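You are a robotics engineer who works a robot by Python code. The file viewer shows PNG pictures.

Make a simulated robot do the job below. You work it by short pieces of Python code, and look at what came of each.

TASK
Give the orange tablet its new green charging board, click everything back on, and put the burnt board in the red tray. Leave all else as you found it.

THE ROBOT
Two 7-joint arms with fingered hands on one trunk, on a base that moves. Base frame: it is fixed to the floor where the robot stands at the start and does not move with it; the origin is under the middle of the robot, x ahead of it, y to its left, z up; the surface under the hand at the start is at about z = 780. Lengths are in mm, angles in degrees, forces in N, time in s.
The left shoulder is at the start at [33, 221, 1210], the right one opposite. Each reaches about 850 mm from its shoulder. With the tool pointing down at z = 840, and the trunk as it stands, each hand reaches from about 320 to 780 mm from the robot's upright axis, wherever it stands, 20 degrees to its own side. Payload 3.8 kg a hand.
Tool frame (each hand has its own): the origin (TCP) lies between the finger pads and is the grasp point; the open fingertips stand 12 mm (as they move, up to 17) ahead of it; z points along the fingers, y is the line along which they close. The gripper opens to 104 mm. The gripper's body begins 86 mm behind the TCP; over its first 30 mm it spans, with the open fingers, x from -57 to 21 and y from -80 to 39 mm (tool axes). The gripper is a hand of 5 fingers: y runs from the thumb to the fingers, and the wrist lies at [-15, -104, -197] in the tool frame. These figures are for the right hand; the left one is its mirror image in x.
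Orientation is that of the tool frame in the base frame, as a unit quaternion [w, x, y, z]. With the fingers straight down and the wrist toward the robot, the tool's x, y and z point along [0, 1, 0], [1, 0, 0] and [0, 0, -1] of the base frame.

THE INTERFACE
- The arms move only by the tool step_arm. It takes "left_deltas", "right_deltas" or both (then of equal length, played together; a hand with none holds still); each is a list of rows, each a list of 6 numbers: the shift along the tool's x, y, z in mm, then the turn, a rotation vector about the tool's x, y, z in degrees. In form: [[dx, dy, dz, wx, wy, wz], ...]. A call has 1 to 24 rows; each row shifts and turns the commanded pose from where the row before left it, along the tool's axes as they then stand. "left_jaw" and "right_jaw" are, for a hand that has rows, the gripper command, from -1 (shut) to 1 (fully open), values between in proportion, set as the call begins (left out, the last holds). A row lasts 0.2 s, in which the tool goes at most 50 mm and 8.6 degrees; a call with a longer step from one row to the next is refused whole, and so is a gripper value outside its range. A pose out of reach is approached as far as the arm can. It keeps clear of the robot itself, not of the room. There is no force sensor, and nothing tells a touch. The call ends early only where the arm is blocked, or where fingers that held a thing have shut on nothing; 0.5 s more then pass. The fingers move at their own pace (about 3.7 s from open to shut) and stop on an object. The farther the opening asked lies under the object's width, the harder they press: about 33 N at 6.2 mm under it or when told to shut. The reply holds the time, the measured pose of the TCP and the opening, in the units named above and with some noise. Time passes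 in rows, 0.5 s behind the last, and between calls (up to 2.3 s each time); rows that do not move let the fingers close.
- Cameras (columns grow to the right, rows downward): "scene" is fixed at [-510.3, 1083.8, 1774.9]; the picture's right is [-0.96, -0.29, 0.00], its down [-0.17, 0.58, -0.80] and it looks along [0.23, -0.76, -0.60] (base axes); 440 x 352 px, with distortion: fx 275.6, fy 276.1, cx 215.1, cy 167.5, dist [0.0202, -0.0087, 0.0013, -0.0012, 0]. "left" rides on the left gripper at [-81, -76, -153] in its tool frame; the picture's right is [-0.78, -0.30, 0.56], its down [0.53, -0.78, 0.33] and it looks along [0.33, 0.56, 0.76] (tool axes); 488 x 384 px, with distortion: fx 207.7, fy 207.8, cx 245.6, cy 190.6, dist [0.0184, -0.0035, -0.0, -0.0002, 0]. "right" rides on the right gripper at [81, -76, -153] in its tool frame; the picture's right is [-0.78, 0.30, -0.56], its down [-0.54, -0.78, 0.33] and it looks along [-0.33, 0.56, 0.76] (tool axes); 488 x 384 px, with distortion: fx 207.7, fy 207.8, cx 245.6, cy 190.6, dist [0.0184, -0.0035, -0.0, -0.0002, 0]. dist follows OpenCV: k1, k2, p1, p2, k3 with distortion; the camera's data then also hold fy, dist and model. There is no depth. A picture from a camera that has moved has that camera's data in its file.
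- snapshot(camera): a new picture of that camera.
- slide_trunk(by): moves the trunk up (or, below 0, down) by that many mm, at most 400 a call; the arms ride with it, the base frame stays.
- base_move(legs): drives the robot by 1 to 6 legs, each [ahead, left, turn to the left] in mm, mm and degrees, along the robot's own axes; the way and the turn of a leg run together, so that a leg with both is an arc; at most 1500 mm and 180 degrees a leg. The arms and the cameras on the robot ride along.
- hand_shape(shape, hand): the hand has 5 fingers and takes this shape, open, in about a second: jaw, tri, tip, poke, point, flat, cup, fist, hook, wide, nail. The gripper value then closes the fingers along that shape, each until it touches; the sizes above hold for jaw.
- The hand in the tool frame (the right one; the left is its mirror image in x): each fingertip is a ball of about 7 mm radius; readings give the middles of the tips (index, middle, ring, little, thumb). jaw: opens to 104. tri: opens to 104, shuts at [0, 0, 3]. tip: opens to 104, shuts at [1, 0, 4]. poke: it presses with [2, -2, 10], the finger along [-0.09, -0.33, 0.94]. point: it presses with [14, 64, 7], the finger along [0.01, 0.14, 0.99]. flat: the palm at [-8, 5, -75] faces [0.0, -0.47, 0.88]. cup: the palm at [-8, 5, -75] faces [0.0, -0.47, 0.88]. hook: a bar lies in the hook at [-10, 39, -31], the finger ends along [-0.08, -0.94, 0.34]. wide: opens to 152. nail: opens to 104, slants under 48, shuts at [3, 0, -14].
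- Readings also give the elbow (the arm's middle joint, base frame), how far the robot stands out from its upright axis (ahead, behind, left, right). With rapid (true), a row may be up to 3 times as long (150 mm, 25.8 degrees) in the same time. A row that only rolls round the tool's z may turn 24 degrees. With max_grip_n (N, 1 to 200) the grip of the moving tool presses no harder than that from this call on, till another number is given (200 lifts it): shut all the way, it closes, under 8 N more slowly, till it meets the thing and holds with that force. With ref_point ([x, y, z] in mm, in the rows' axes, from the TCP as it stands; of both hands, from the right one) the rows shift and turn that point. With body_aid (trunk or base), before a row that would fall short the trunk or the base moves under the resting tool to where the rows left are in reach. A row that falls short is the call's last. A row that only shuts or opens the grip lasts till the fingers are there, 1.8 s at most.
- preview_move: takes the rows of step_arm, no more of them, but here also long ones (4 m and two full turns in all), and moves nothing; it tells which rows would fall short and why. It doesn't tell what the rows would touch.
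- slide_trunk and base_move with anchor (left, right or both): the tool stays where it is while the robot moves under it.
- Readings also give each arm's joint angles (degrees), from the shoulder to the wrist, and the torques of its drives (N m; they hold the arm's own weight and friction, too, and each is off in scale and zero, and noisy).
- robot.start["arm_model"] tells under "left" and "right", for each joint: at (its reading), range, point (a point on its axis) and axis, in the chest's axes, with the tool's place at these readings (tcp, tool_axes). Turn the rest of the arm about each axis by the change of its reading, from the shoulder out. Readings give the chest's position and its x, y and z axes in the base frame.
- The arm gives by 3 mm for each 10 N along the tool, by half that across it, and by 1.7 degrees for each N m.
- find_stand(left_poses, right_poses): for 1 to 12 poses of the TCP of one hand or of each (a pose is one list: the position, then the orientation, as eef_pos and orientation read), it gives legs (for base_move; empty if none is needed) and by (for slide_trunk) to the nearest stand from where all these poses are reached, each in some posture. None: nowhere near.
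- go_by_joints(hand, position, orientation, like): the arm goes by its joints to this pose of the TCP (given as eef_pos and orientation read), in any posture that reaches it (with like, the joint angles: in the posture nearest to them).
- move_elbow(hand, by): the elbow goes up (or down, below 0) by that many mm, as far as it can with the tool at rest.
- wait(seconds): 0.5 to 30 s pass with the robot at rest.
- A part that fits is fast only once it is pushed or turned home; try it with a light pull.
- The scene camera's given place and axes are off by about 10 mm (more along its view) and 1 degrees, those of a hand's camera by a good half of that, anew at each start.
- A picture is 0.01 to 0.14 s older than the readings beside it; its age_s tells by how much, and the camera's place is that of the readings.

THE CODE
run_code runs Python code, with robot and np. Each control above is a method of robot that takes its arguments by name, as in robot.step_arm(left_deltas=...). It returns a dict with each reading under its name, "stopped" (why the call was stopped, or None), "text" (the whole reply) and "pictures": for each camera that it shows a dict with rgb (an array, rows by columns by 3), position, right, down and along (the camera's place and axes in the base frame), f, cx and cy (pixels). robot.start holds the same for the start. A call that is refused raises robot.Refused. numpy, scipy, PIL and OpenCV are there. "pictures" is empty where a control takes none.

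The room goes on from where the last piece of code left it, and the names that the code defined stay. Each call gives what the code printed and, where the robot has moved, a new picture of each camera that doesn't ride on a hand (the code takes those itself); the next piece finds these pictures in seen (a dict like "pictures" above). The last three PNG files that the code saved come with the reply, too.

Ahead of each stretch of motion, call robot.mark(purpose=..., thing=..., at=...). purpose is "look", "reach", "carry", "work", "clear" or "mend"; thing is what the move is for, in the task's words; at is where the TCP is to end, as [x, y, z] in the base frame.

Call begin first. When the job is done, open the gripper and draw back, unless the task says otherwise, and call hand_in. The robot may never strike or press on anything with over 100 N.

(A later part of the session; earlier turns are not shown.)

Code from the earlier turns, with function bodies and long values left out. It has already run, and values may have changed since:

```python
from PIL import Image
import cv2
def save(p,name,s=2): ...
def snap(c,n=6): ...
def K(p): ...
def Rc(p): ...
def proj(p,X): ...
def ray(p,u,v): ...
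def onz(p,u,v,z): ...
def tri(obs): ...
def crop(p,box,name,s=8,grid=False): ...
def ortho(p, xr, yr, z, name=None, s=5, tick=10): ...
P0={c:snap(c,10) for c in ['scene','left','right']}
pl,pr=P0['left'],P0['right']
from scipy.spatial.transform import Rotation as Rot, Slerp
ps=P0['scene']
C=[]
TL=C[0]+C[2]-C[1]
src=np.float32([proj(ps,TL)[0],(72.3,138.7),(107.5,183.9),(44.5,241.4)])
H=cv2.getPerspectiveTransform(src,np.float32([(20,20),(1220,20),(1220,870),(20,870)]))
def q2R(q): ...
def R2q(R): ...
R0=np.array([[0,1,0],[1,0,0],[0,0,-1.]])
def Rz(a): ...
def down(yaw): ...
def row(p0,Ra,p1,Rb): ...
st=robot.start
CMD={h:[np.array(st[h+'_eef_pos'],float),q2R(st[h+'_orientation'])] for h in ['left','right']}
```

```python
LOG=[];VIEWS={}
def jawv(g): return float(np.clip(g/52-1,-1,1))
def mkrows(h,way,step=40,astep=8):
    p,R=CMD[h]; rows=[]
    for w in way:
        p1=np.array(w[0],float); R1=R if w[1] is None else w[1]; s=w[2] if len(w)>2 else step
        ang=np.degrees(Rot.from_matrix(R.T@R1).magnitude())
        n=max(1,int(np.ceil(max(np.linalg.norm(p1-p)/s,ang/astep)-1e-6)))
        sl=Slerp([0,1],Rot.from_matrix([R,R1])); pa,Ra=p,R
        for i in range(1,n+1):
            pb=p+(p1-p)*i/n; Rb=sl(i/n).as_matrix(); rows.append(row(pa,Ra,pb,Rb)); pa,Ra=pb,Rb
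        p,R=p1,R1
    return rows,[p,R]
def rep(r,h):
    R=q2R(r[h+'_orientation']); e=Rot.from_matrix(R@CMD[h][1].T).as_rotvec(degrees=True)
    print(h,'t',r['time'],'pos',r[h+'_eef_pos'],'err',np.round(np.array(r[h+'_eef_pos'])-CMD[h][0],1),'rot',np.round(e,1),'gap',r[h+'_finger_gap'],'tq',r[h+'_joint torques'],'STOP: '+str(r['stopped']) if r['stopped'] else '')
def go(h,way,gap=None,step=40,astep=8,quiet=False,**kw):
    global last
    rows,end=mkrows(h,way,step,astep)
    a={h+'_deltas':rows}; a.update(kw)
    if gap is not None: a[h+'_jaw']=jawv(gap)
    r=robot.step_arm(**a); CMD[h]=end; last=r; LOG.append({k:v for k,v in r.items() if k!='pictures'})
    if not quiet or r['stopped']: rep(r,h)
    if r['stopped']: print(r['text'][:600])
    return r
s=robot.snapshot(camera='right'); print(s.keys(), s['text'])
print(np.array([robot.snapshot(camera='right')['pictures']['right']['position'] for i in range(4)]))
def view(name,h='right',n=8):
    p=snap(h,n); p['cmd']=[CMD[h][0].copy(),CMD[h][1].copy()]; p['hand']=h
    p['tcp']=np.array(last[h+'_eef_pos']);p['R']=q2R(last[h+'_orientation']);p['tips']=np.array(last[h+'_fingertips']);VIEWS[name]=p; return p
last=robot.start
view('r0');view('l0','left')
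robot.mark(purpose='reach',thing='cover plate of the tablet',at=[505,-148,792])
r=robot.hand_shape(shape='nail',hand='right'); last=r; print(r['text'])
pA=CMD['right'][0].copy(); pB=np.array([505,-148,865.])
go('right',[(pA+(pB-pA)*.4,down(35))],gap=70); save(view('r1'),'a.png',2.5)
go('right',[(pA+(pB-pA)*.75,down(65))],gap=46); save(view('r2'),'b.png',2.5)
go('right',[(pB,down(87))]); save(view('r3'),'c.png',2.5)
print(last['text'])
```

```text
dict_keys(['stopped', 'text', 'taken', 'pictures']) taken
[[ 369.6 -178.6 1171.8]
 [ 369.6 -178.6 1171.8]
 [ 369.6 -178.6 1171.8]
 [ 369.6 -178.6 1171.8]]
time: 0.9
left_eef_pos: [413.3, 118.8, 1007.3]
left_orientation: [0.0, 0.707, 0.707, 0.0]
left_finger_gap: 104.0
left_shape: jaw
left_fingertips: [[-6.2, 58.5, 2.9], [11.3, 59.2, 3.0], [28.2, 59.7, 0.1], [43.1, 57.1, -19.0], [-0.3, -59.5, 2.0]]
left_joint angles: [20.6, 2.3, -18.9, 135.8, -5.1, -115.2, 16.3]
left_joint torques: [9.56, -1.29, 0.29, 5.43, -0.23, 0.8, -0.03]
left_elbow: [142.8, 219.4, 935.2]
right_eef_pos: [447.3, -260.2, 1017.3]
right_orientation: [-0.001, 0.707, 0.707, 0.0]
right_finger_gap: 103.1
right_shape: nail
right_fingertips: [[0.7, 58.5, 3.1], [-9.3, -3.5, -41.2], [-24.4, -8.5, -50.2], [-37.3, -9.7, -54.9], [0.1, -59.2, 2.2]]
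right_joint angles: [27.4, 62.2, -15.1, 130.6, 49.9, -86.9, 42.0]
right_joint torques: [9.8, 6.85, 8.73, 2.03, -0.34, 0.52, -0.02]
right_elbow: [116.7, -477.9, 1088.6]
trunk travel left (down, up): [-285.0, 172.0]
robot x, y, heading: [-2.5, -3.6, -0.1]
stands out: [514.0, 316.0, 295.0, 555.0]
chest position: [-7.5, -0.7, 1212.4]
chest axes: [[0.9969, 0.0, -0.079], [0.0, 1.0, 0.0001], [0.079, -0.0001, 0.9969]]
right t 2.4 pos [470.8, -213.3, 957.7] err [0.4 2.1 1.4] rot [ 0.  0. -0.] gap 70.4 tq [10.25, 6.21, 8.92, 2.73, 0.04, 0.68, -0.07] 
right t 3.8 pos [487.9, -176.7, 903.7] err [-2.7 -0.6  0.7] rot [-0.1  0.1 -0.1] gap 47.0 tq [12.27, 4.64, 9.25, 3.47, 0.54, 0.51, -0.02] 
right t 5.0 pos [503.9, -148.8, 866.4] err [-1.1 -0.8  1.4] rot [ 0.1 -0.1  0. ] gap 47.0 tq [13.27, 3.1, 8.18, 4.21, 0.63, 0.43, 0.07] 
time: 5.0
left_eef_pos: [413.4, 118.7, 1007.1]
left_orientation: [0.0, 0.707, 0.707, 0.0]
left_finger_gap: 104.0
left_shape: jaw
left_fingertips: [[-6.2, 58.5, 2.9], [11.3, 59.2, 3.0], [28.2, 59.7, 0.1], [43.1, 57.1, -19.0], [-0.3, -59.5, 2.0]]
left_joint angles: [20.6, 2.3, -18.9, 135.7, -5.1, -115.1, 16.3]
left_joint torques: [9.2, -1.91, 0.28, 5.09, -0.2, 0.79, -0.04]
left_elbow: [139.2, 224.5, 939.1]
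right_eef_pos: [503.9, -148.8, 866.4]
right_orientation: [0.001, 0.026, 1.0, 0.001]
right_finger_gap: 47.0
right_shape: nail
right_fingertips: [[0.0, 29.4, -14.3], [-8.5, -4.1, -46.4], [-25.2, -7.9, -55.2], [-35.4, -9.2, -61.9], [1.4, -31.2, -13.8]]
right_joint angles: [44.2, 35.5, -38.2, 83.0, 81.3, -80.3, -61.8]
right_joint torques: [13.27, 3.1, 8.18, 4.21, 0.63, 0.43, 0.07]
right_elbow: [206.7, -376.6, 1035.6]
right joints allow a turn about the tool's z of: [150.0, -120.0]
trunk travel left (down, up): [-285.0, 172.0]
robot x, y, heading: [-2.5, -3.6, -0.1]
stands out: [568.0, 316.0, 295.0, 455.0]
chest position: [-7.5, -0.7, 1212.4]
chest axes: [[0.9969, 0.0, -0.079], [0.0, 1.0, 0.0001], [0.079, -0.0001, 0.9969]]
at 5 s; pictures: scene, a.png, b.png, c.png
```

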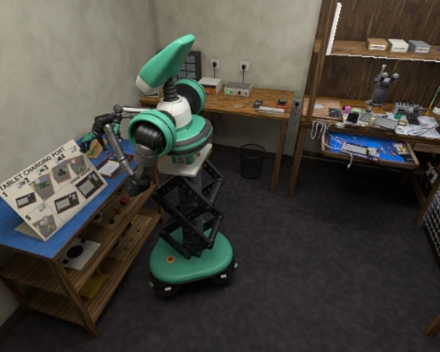

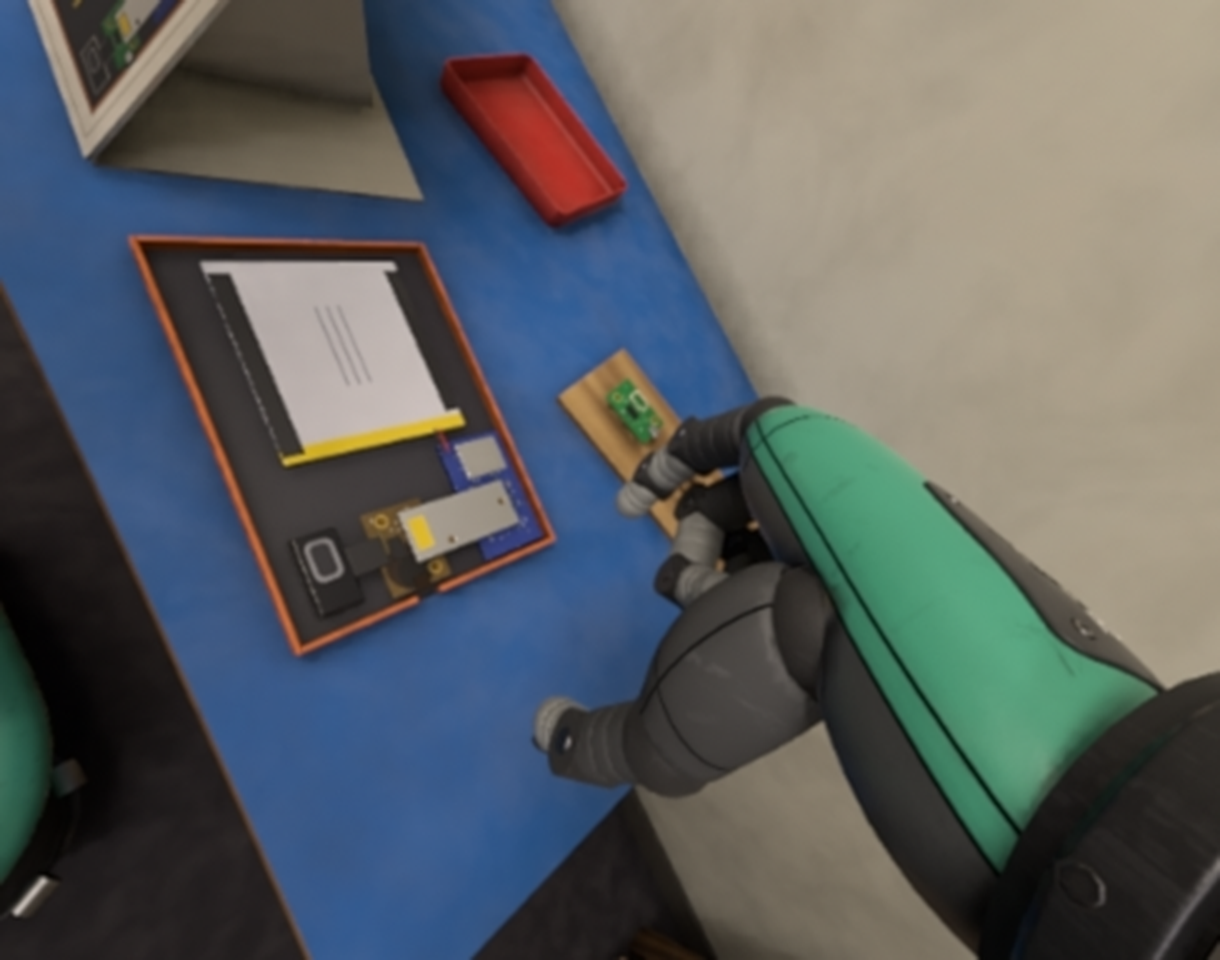

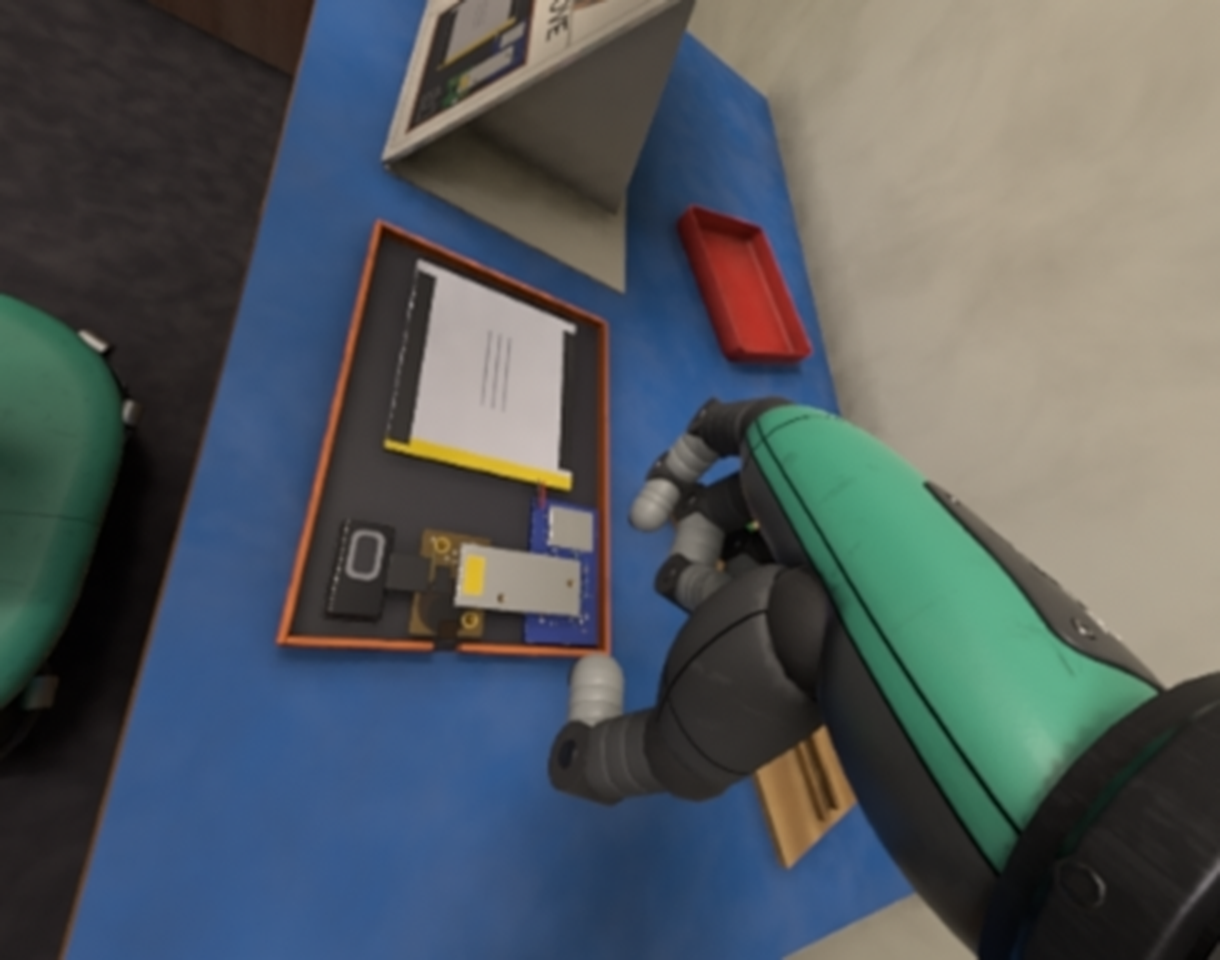

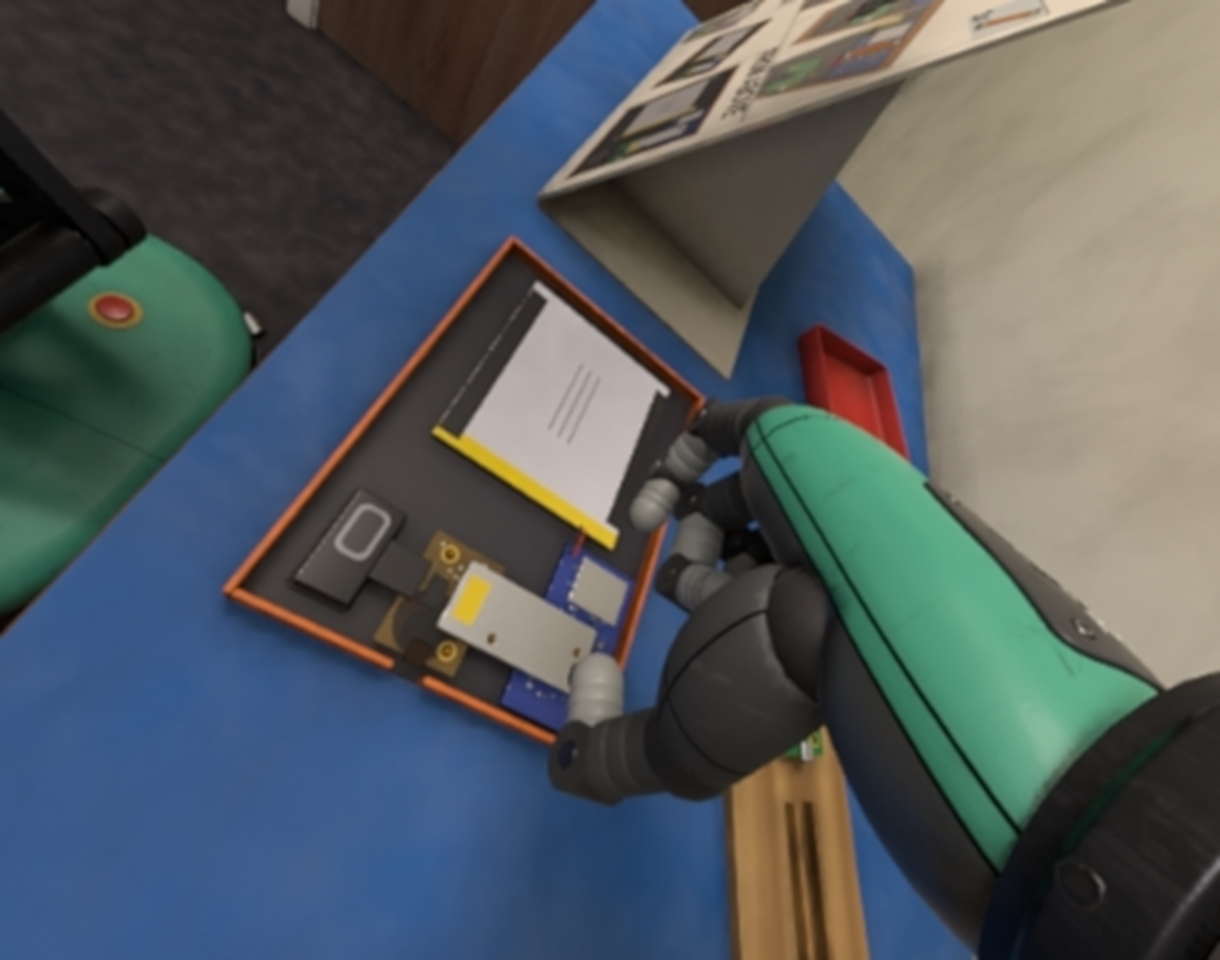

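```python
from scipy.optimize import least_squares
O={'r0':dict(fr=(418,461),fl=(73,227),nr=(257,669),h1=(347,455),h2=(325,512),g1=(250,533),g2=(326,540),yf=(266,403),yn=(117,539),cb=(25,160),sn=(342,325),sf=(379,236)),
'r1':dict(fr=(555,540),fl=(423,243),nr=(299,655),nl=(130,237),h1=(500,501),h2=(449,536),g1=(381,522),g2=(438,569),yf=(465,424),yn=(286,467),cb=(423,199),sn=(558,398),sf=(623,348)),
'r2':dict(fl=(608,321),nr=(278,643),nl=(378,220),h1=(569,582),h2=(501,598),g1=(442,545),g2=(471,620),yf=(570,490),yn=(385,448),cb=(625,292)),
'r3':dict(nr=(224,591),nl=(513,237),h1=(577,652),h2=(491,638),g1=(450,554),g2=(447,651),yf=(612,549),yn=(432,433),cb=(729,379))}
O={v:{k:np.array(x)/2.5-.5 for k,x in d.items()} for v,d in O.items()}
for v in O:
    p=VIEWS[v]; print(v,np.round(p['R'].T@(p['position']-p['tcp']),2),np.round((Rc(p)@p['R']).ravel(),4))
CAL={'right':np.zeros(6),'left':np.zeros(6)}
def cal(p,c=None):
    c=CAL[p['hand']] if c is None else c
    q=dict(p); R=Rc(p); U,_,Vt=np.linalg.svd(R); R=U@Vt
    q['position']=p['position']+R.T@c[:3]; R2=Rot.from_rotvec(c[3:6],degrees=True).as_matrix()@R
    q['right'],q['down'],q['along']=R2; return q
def V(n): return cal(VIEWS[n])
names=sorted({k for d in O.values() for k in d})
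X0=np.array([tri([(VIEWS[v],*O[v][k]) for v in O if k in O[v]])[0] for k in names])
def res(x):
    c=x[:6];X=x[6:].reshape(-1,3);r=[]
    for v in O:
        q=cal(VIEWS[v],c)
        for k,uv in O[v].items(): r+=list((proj(q,X[names.index(k)])[0]-uv)/.4)
    return np.r_[r,c[:3]/5,c[3:]/.7]
sol=least_squares(res,np.r_[np.zeros(6),X0.ravel()])
cov=np.linalg.inv(sol.jac.T@sol.jac)
print(sol.x[:6],np.sqrt(np.diag(cov))[:6],np.std(sol.fun)*.4)
CAL['right']=sol.x[:6]; PT=dict(zip(names,sol.x[6:].reshape(-1,3)))
for k in PT: print(k,np.round(PT[k],1))
def overlay(p,box,name,s=8,pts=[],balls=[],polys=[]):
    x0,y0,x1,y1=[int(b) for b in box]
    im=cv2.resize(p['rgb'][y0:y1,x0:x1],None,fx=s,fy=s,interpolation=cv2.INTER_CUBIC).copy()
    f=lambda X:((proj(p,X)-[x0,y0]+.5)*s-.5)
    for X in pts: cv2.drawMarker(im,tuple(int(round(a)) for a in f(X)[0]),(255,0,0),cv2.MARKER_CROSS,10,1)
    polys=list(polys)
    for X,rad in balls:
        d=X-p['position'];d/=np.linalg.norm(d);a=np.cross(d,[0,0,1]);a/=np.linalg.norm(a);b=np.cross(d,a)
        polys.append([X+rad*(a*np.cos(t)+b*np.sin(t)) for t in np.linspace(0,6.283,40)])
    for Pn in polys: cv2.polylines(im,[np.round(f(Pn)*16).astype(np.int32)],True,(0,255,255),1,cv2.LINE_AA,4)
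    for x in range((x0+9)//10*10,x1,10):
        X=int((x-x0+.5)*s); cv2.line(im,(X,0),(X,8),(255,255,0),1); cv2.putText(im,str(x),(X-12,20),0,.4,(255,255,0),1)
    for y in range((y0+9)//10*10,y1,10):
        Y=int((y-y0+.5)*s); cv2.line(im,(0,Y),(8,Y),(255,255,0),1); cv2.putText(im,str(y),(10,Y+4),0,.4,(255,255,0),1)
    if name: Image.fromarray(im).save(name)
    return im
def tipsW(p): return p['tcp']+p['tips']@p['R'].T
p=V('r3');T=tipsW(p);overlay(p,(200,170,300,310),'a.png',8,balls=[(T[0],7),(T[4],7)])
p=V('r1');T=tipsW(p);overlay(p,(200,170,300,310),'b.png',8,balls=[(T[0],7),(T[4],7)])
overlay(V('r3'),(105,185,265,305),'c.png',8)
```

```text
r0 [  81.92  -78.02 -154.37] [-0.7746  0.2954 -0.5592 -0.5356 -0.7766  0.3317 -0.3363  0.5564  0.7598]
r1 [  81.87  -79.17 -152.2 ] [-0.7757  0.2978 -0.5566 -0.5364 -0.7758  0.3325 -0.3327  0.5564  0.7614]
r2 [  82.33  -75.98 -153.09] [-0.7746  0.297  -0.5584 -0.5363 -0.7764  0.3311 -0.3351  0.5559  0.7607]
r3 [  81.56  -75.84 -152.01] [-0.7758  0.2982 -0.5561 -0.5355 -0.7772  0.3304 -0.3338  0.554   0.7627]
[ 2.70521067 -4.7130032   3.93784721 -0.23197992 -0.13397683  0.39994504] [3.12852576 2.68966843 3.93600738 0.41942797 0.33556853 0.37296486] 0.24900160719872544
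cb [605.5 103.6 776.1]
fl [573.8  49.1 794.2]
fr [ 568.9 -190.   778.5]
g1 [ 465.  -131.2  779.1]
g2 [ 481.7 -170.9  782.5]
h1 [ 542.9 -147.3  779.9]
h2 [ 499.6 -157.5  777.6]
nl [411.9  64.6 785.7]
nr [ 398.3 -181.5  785.4]
sf [735.1 -57.7 776.4]
sn [641.8 -83.8 767.8]
yf [546.  -86.4 778.5]
yn [430.6 -82.7 783. ]
at 5 s; pictures: a.png, b.png, c.png
```

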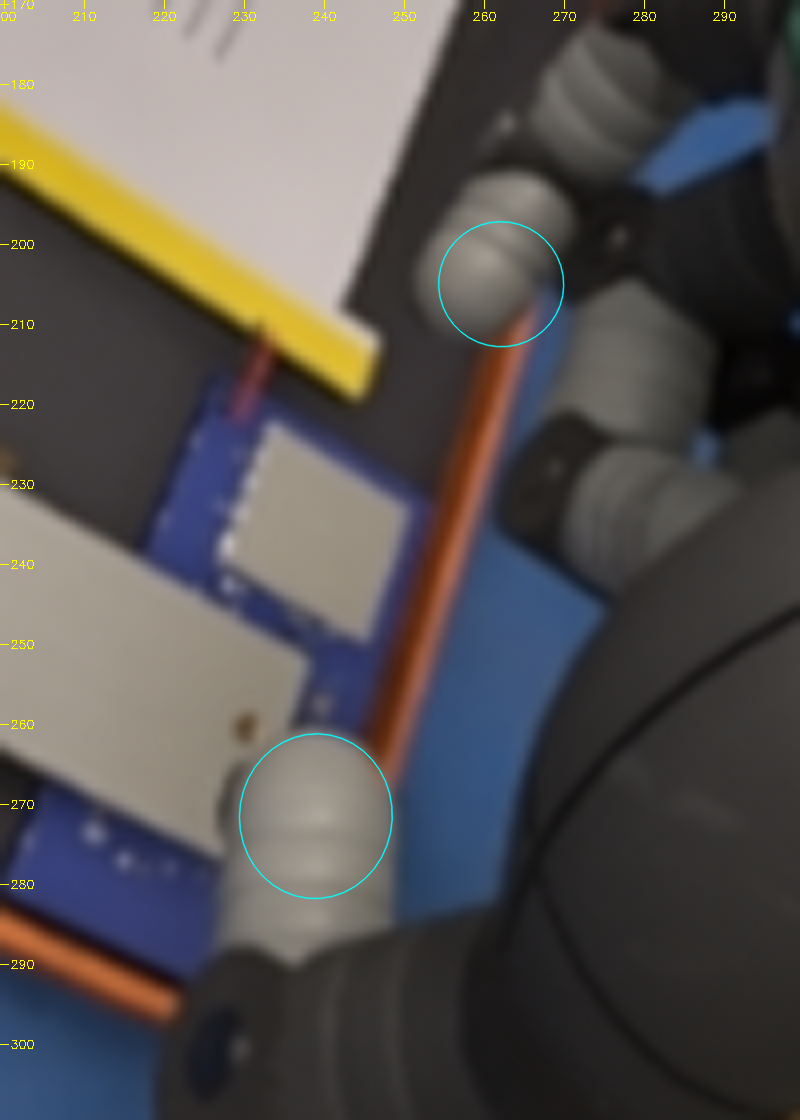

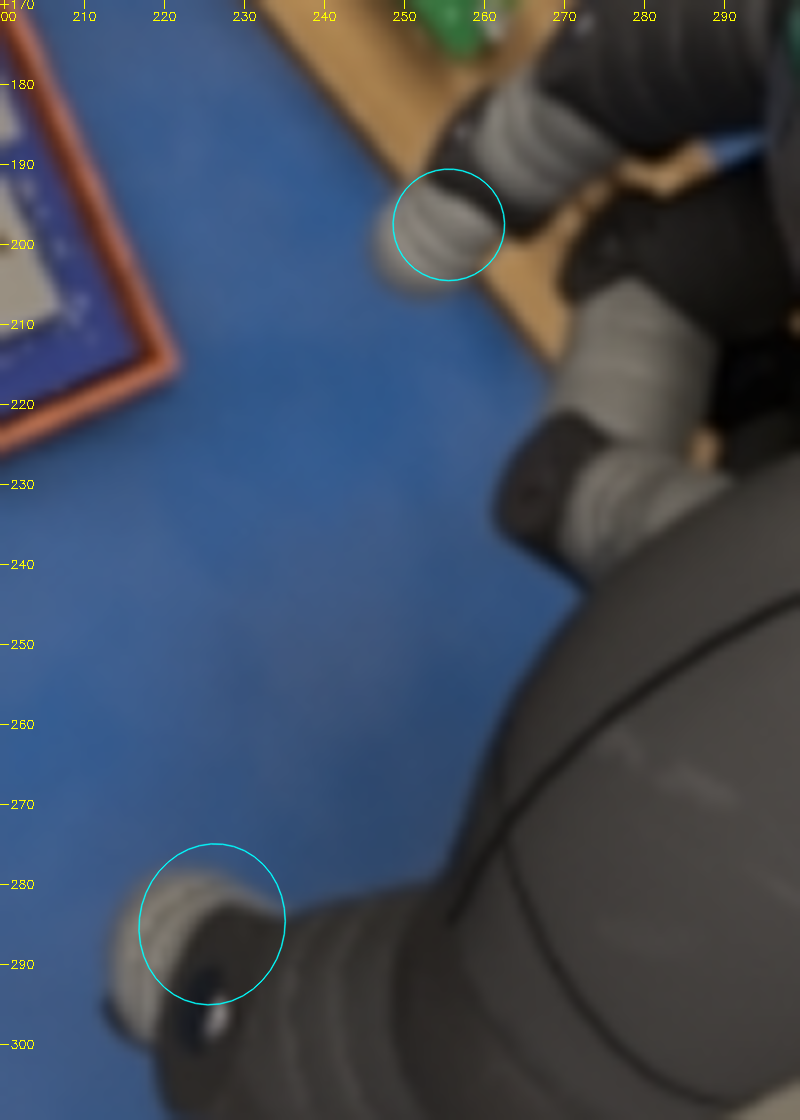

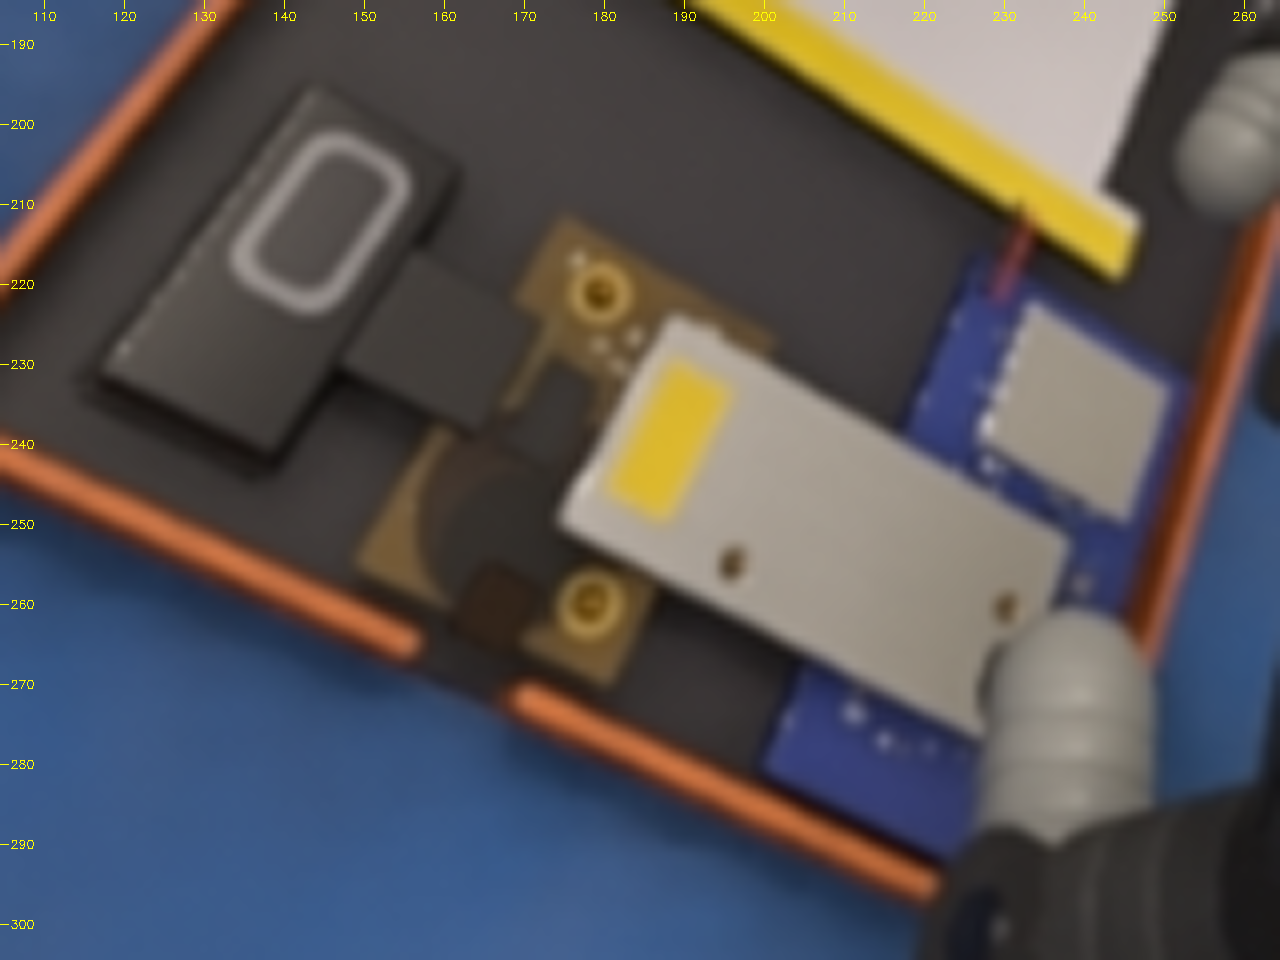

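```python
for c,n in [('right','r3'),('left','l0')]:
    p=snap(c,4); print(p['position'],VIEWS[n]['position'],np.round(Rc(p)-Rc(VIEWS[n]),4).ravel(),p['age_s'])
    a=cv2.cvtColor(p['rgb'],cv2.COLOR_RGB2GRAY).astype(np.float32);b=cv2.cvtColor(VIEWS[n]['rgb'],cv2.COLOR_RGB2GRAY).astype(np.float32)
    sl=(slice(80,300),slice(60,220)) if c=='right' else (slice(120,300),slice(250,400))
    w=np.eye(2,3,dtype=np.float32); print(cv2.findTransformECC(a[sl],b[sl],w,cv2.MOTION_TRANSLATION))
    save(p,c+'.png',2.5)
r=robot.preview_move(right_deltas=[[0,0,0,0,0,0]]);print(r.keys(),r['text'])
```

```text
[ 418.2 -220.6 1018.1] [ 418.2 -220.6 1018.1] [-0.  0. -0.  0.  0.  0. -0.  0.  0.] 0.116
(0.999977137248524, array([[ 1.0000000e+00,  0.0000000e+00,  3.7370075e-04],
       [ 0.0000000e+00,  1.0000000e+00, -2.0676015e-03]], dtype=float32))
[ 338.1   37.2 1159.5] [ 338.1   37.4 1159.8] [ 0.      0.0002 -0.0003  0.      0.0002  0.0001  0.0001  0.0003  0.0002] 0.122
(0.9992398417677547, array([[ 1.        ,  0.        , -0.10739585],
       [ 0.        ,  1.        , -0.0622804 ]], dtype=float32))
dict_keys(['stopped', 'text', 'every row is in reach', 'right fingertips at the last pose, as now bent (base frame)', 'pictures']) every row is in reach
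right fingertips at the last pose, as now bent (base frame): [[506.0, -117.0, 879.0], [514.0, -152.0, 912.0], [530.0, -156.0, 921.0], [541.0, -158.0, 928.0], [502.0, -178.0, 880.0]]
at 5 s; pictures: scene, right.png, left.png
```

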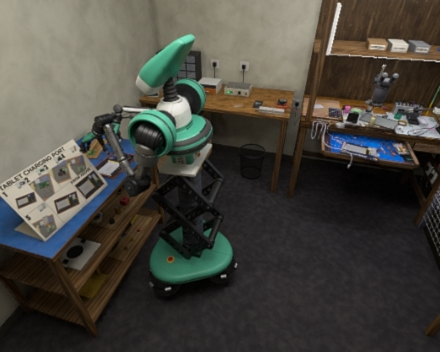

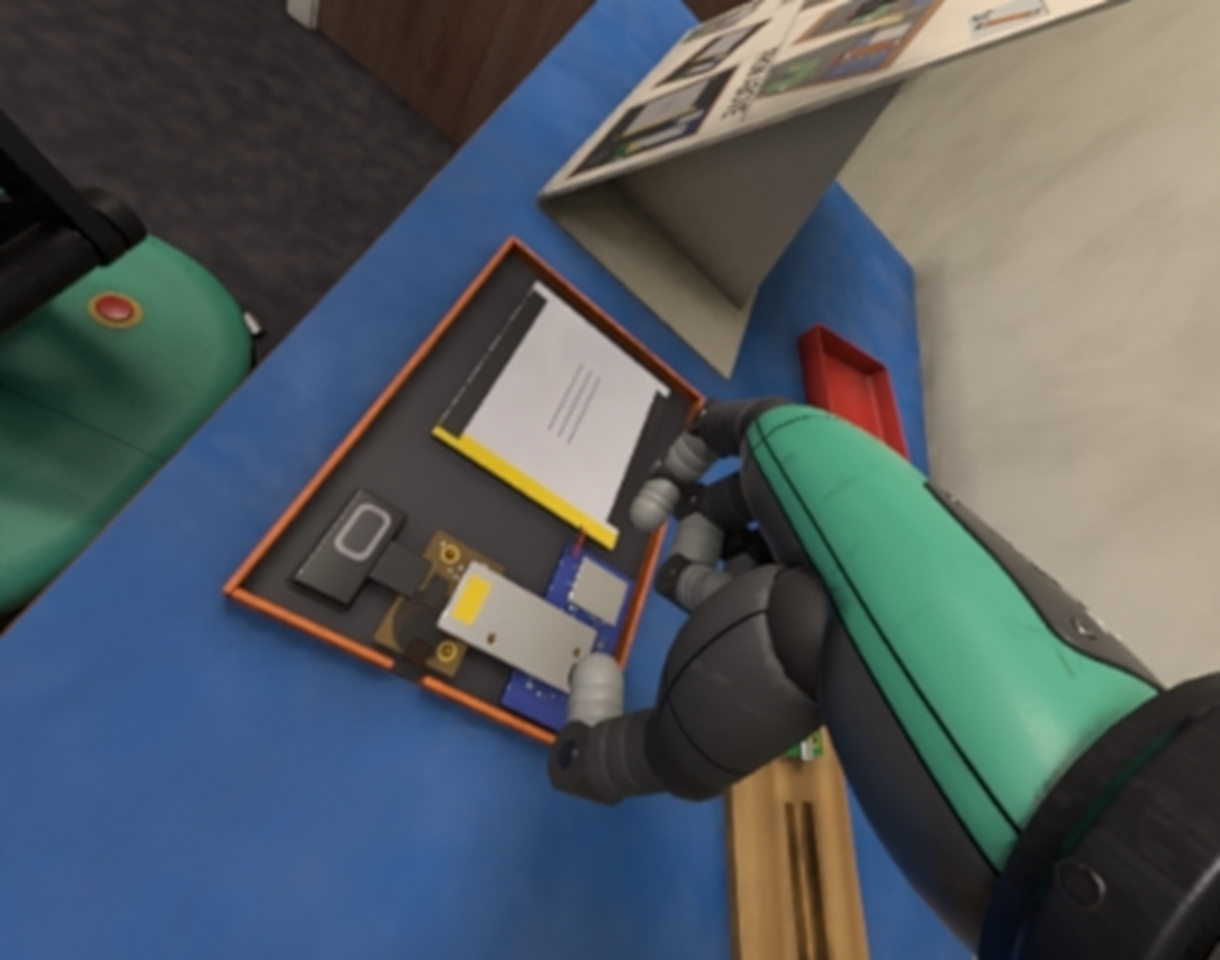

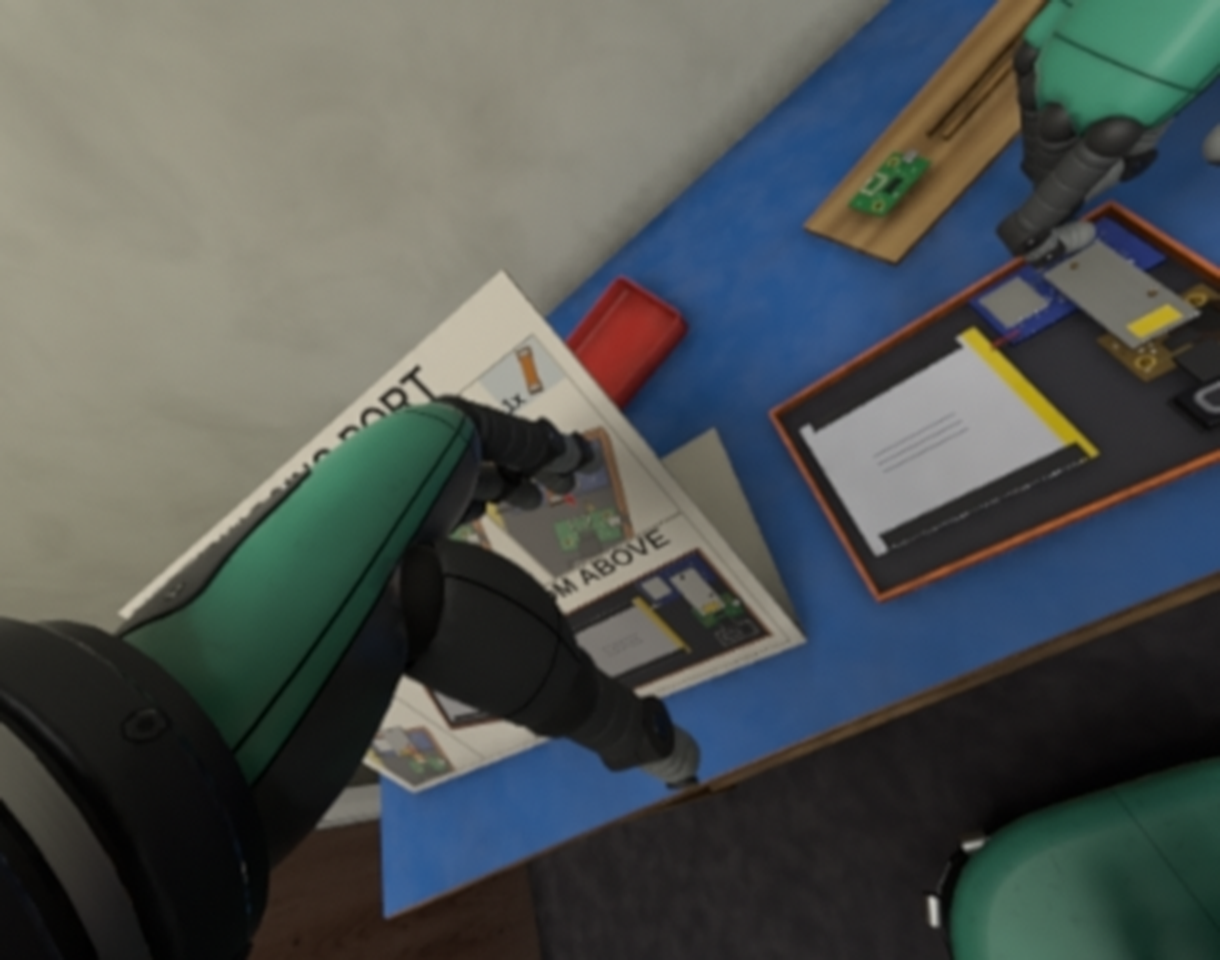

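```python
view('l1','left')
O['l0']={k:np.array(x)/2.5-.5 for k,x in dict(fl=(769,414),nl=(878,602),cb=(716,428),sn=(896,263),sf=(806,227)).items()}
z7=lambda x,y:np.array([320+x/7-.5,40+y/7-.5])
O['l0'].update(fr=z7(869,279),h1=z7(765,466),h2=z7(984,542),g1=z7(964,735),g2=z7(1104,559),yf=z7(485,634),yn=z7(838,989))
TIPOBS=[('r3',0,(258.8,205.2),'r3'),('r3',4,(238,271),'r3'),('r1',0,(253,199.5),'r1'),('r1',4,(222.5,288),'r1'),('l1',0,(1083/2.5-.5,232/2.5-.5),'r3')]
names=sorted({k for d in O.values() for k in d})
def res(x):
    cs={'right':x[:6],'left':x[6:12]};X=dict(zip(names,x[12:].reshape(-1,3)));r=[]
    for v in O:
        q=cal(VIEWS[v],cs[VIEWS[v]['hand']])
        for k,uv in O[v].items(): r+=list((proj(q,X[k])[0]-uv)/.4)
    for v,i,uv,w in TIPOBS:
        q=cal(VIEWS[v],cs[VIEWS[v]['hand']]); r+=list((proj(q,tipsW(VIEWS[w])[i])[0]-uv)/1.5)
    for a,b in [('fr','fl'),('fl','nl'),('nl','nr'),('nr','fr'),('h1','h2'),('g1','g2'),('yf','yn'),('sn','sf')]: r.append((X[a][2]-X[b][2])/.3)
    r+=list((X['fr']+X['nl']-X['fl']-X['nr'])[:2]/.7)
    r.append((np.linalg.norm(X['fr']-X['nl'])-np.linalg.norm(X['fl']-X['nr']))/.7)
    for c in cs.values(): r+=list(c[:3]/4)+list(c[3:]/.6)
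    return np.array(r)
sol=least_squares(res,np.r_[np.zeros(12),np.ravel([PT[k] for k in names])])
cov=np.linalg.inv(sol.jac.T@sol.jac);sd=np.sqrt(np.diag(cov))
np.set_printoptions(precision=2,suppress=True,linewidth=160)
print(sol.x[:12],sd[:12],np.std(sol.fun));print(sol.fun[-33:])
CAL['right']=sol.x[:6];CAL['left']=sol.x[6:12]; PT=dict(zip(names,sol.x[12:].reshape(-1,3)))
for k,s in zip(PT,sd[12:].reshape(-1,3)): print(k,np.round(PT[k],1),s)
```

```text
[ 4.5  -7.9   1.97  0.16 -0.12  0.45  0.19 -0.16 -8.55 -0.58  0.79 -0.96] [0.72 1.08 1.04 0.23 0.14 0.19 2.1  2.24 1.78 0.32 0.27 0.25] 0.803507471658983
[ 0.79  1.16 -0.9   1.3   0.51 -0.17  1.   -1.3  -0.93 -1.05  0.11 -0.05 -0.08  0.02 -0.01 -0.04  0.18 -0.18  0.24  0.43  0.02  1.12 -1.98  0.49  0.27 -0.2
  0.75  0.05 -0.04 -2.14 -0.96  1.32 -1.6 ]
cb [603.4  99.6 781.6] [1.71 2.1  2.19]
fl [578.8  53.9 788.9] [1.28 1.56 1.69]
fr [ 564.8 -190.5  788.9] [0.88 0.77 1.69]
g1 [ 464.4 -131.7  784.6] [0.49 0.51 1.73]
g2 [ 481.9 -170.6  784.6] [0.55 0.44 1.74]
h1 [ 539.1 -148.8  790.2] [0.79 0.68 1.74]
h2 [ 496.  -159.   790.2] [0.6  0.5  1.74]
nl [412.3  63.6 788.9] [1.01 1.38 1.67]
nr [ 398.1 -181.1  788.9] [0.42 0.33 1.68]
sf [727.4 -61.6 784.6] [2.1  1.72 2.22]
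sn [631.1 -88.2 784.6] [1.51 1.24 2.21]
yf [543.7 -88.5 786.1] [0.82 0.87 1.68]
yn [430.8 -82.5 786.1] [0.49 0.65 1.67]
at 5 s; pictures: none, as the robot has not moved
```

```python
TAB=[np.array([488.5,-63.5,0]),-3.3]
def T2W(u,v,z,F=None):
    F=TAB if F is None else F
    return F[0]+Rz(F[1])@np.array([u,v,z],float)
def W2T(X,F=None):
    F=TAB if F is None else F
    return Rz(F[1]).T@(np.array(X)-F[0])
def inframe(p,F=None):
    F=TAB if F is None else F
    q=dict(p);q['position']=W2T(p['position'],F)
    for k in ['right','down','along']: q[k]=Rz(F[1]).T@p[k]
    return q
def hs(ims,name): Image.fromarray(np.hstack(ims)).save(name)
hs([ortho(inframe(V(n)),(-90,90),(-130,-40),790.2,None,5.5) for n in ['r3','r2','l1']],'a.png')
hs([ortho(inframe(V(n)),(-90,90),(-130,-40),784.6,None,5.5) for n in ['r3','r2','l1']],'b.png')
Image.fromarray(np.vstack([np.hstack([ortho(V(n),(620,800),(-330,-50),790,None,2.6,20) for n in pr_]) for pr_ in [('r0','r3'),('l0','r1')]])).save('c.png')
```

```text
at 5 s; pictures: a.png, b.png, c.png
```

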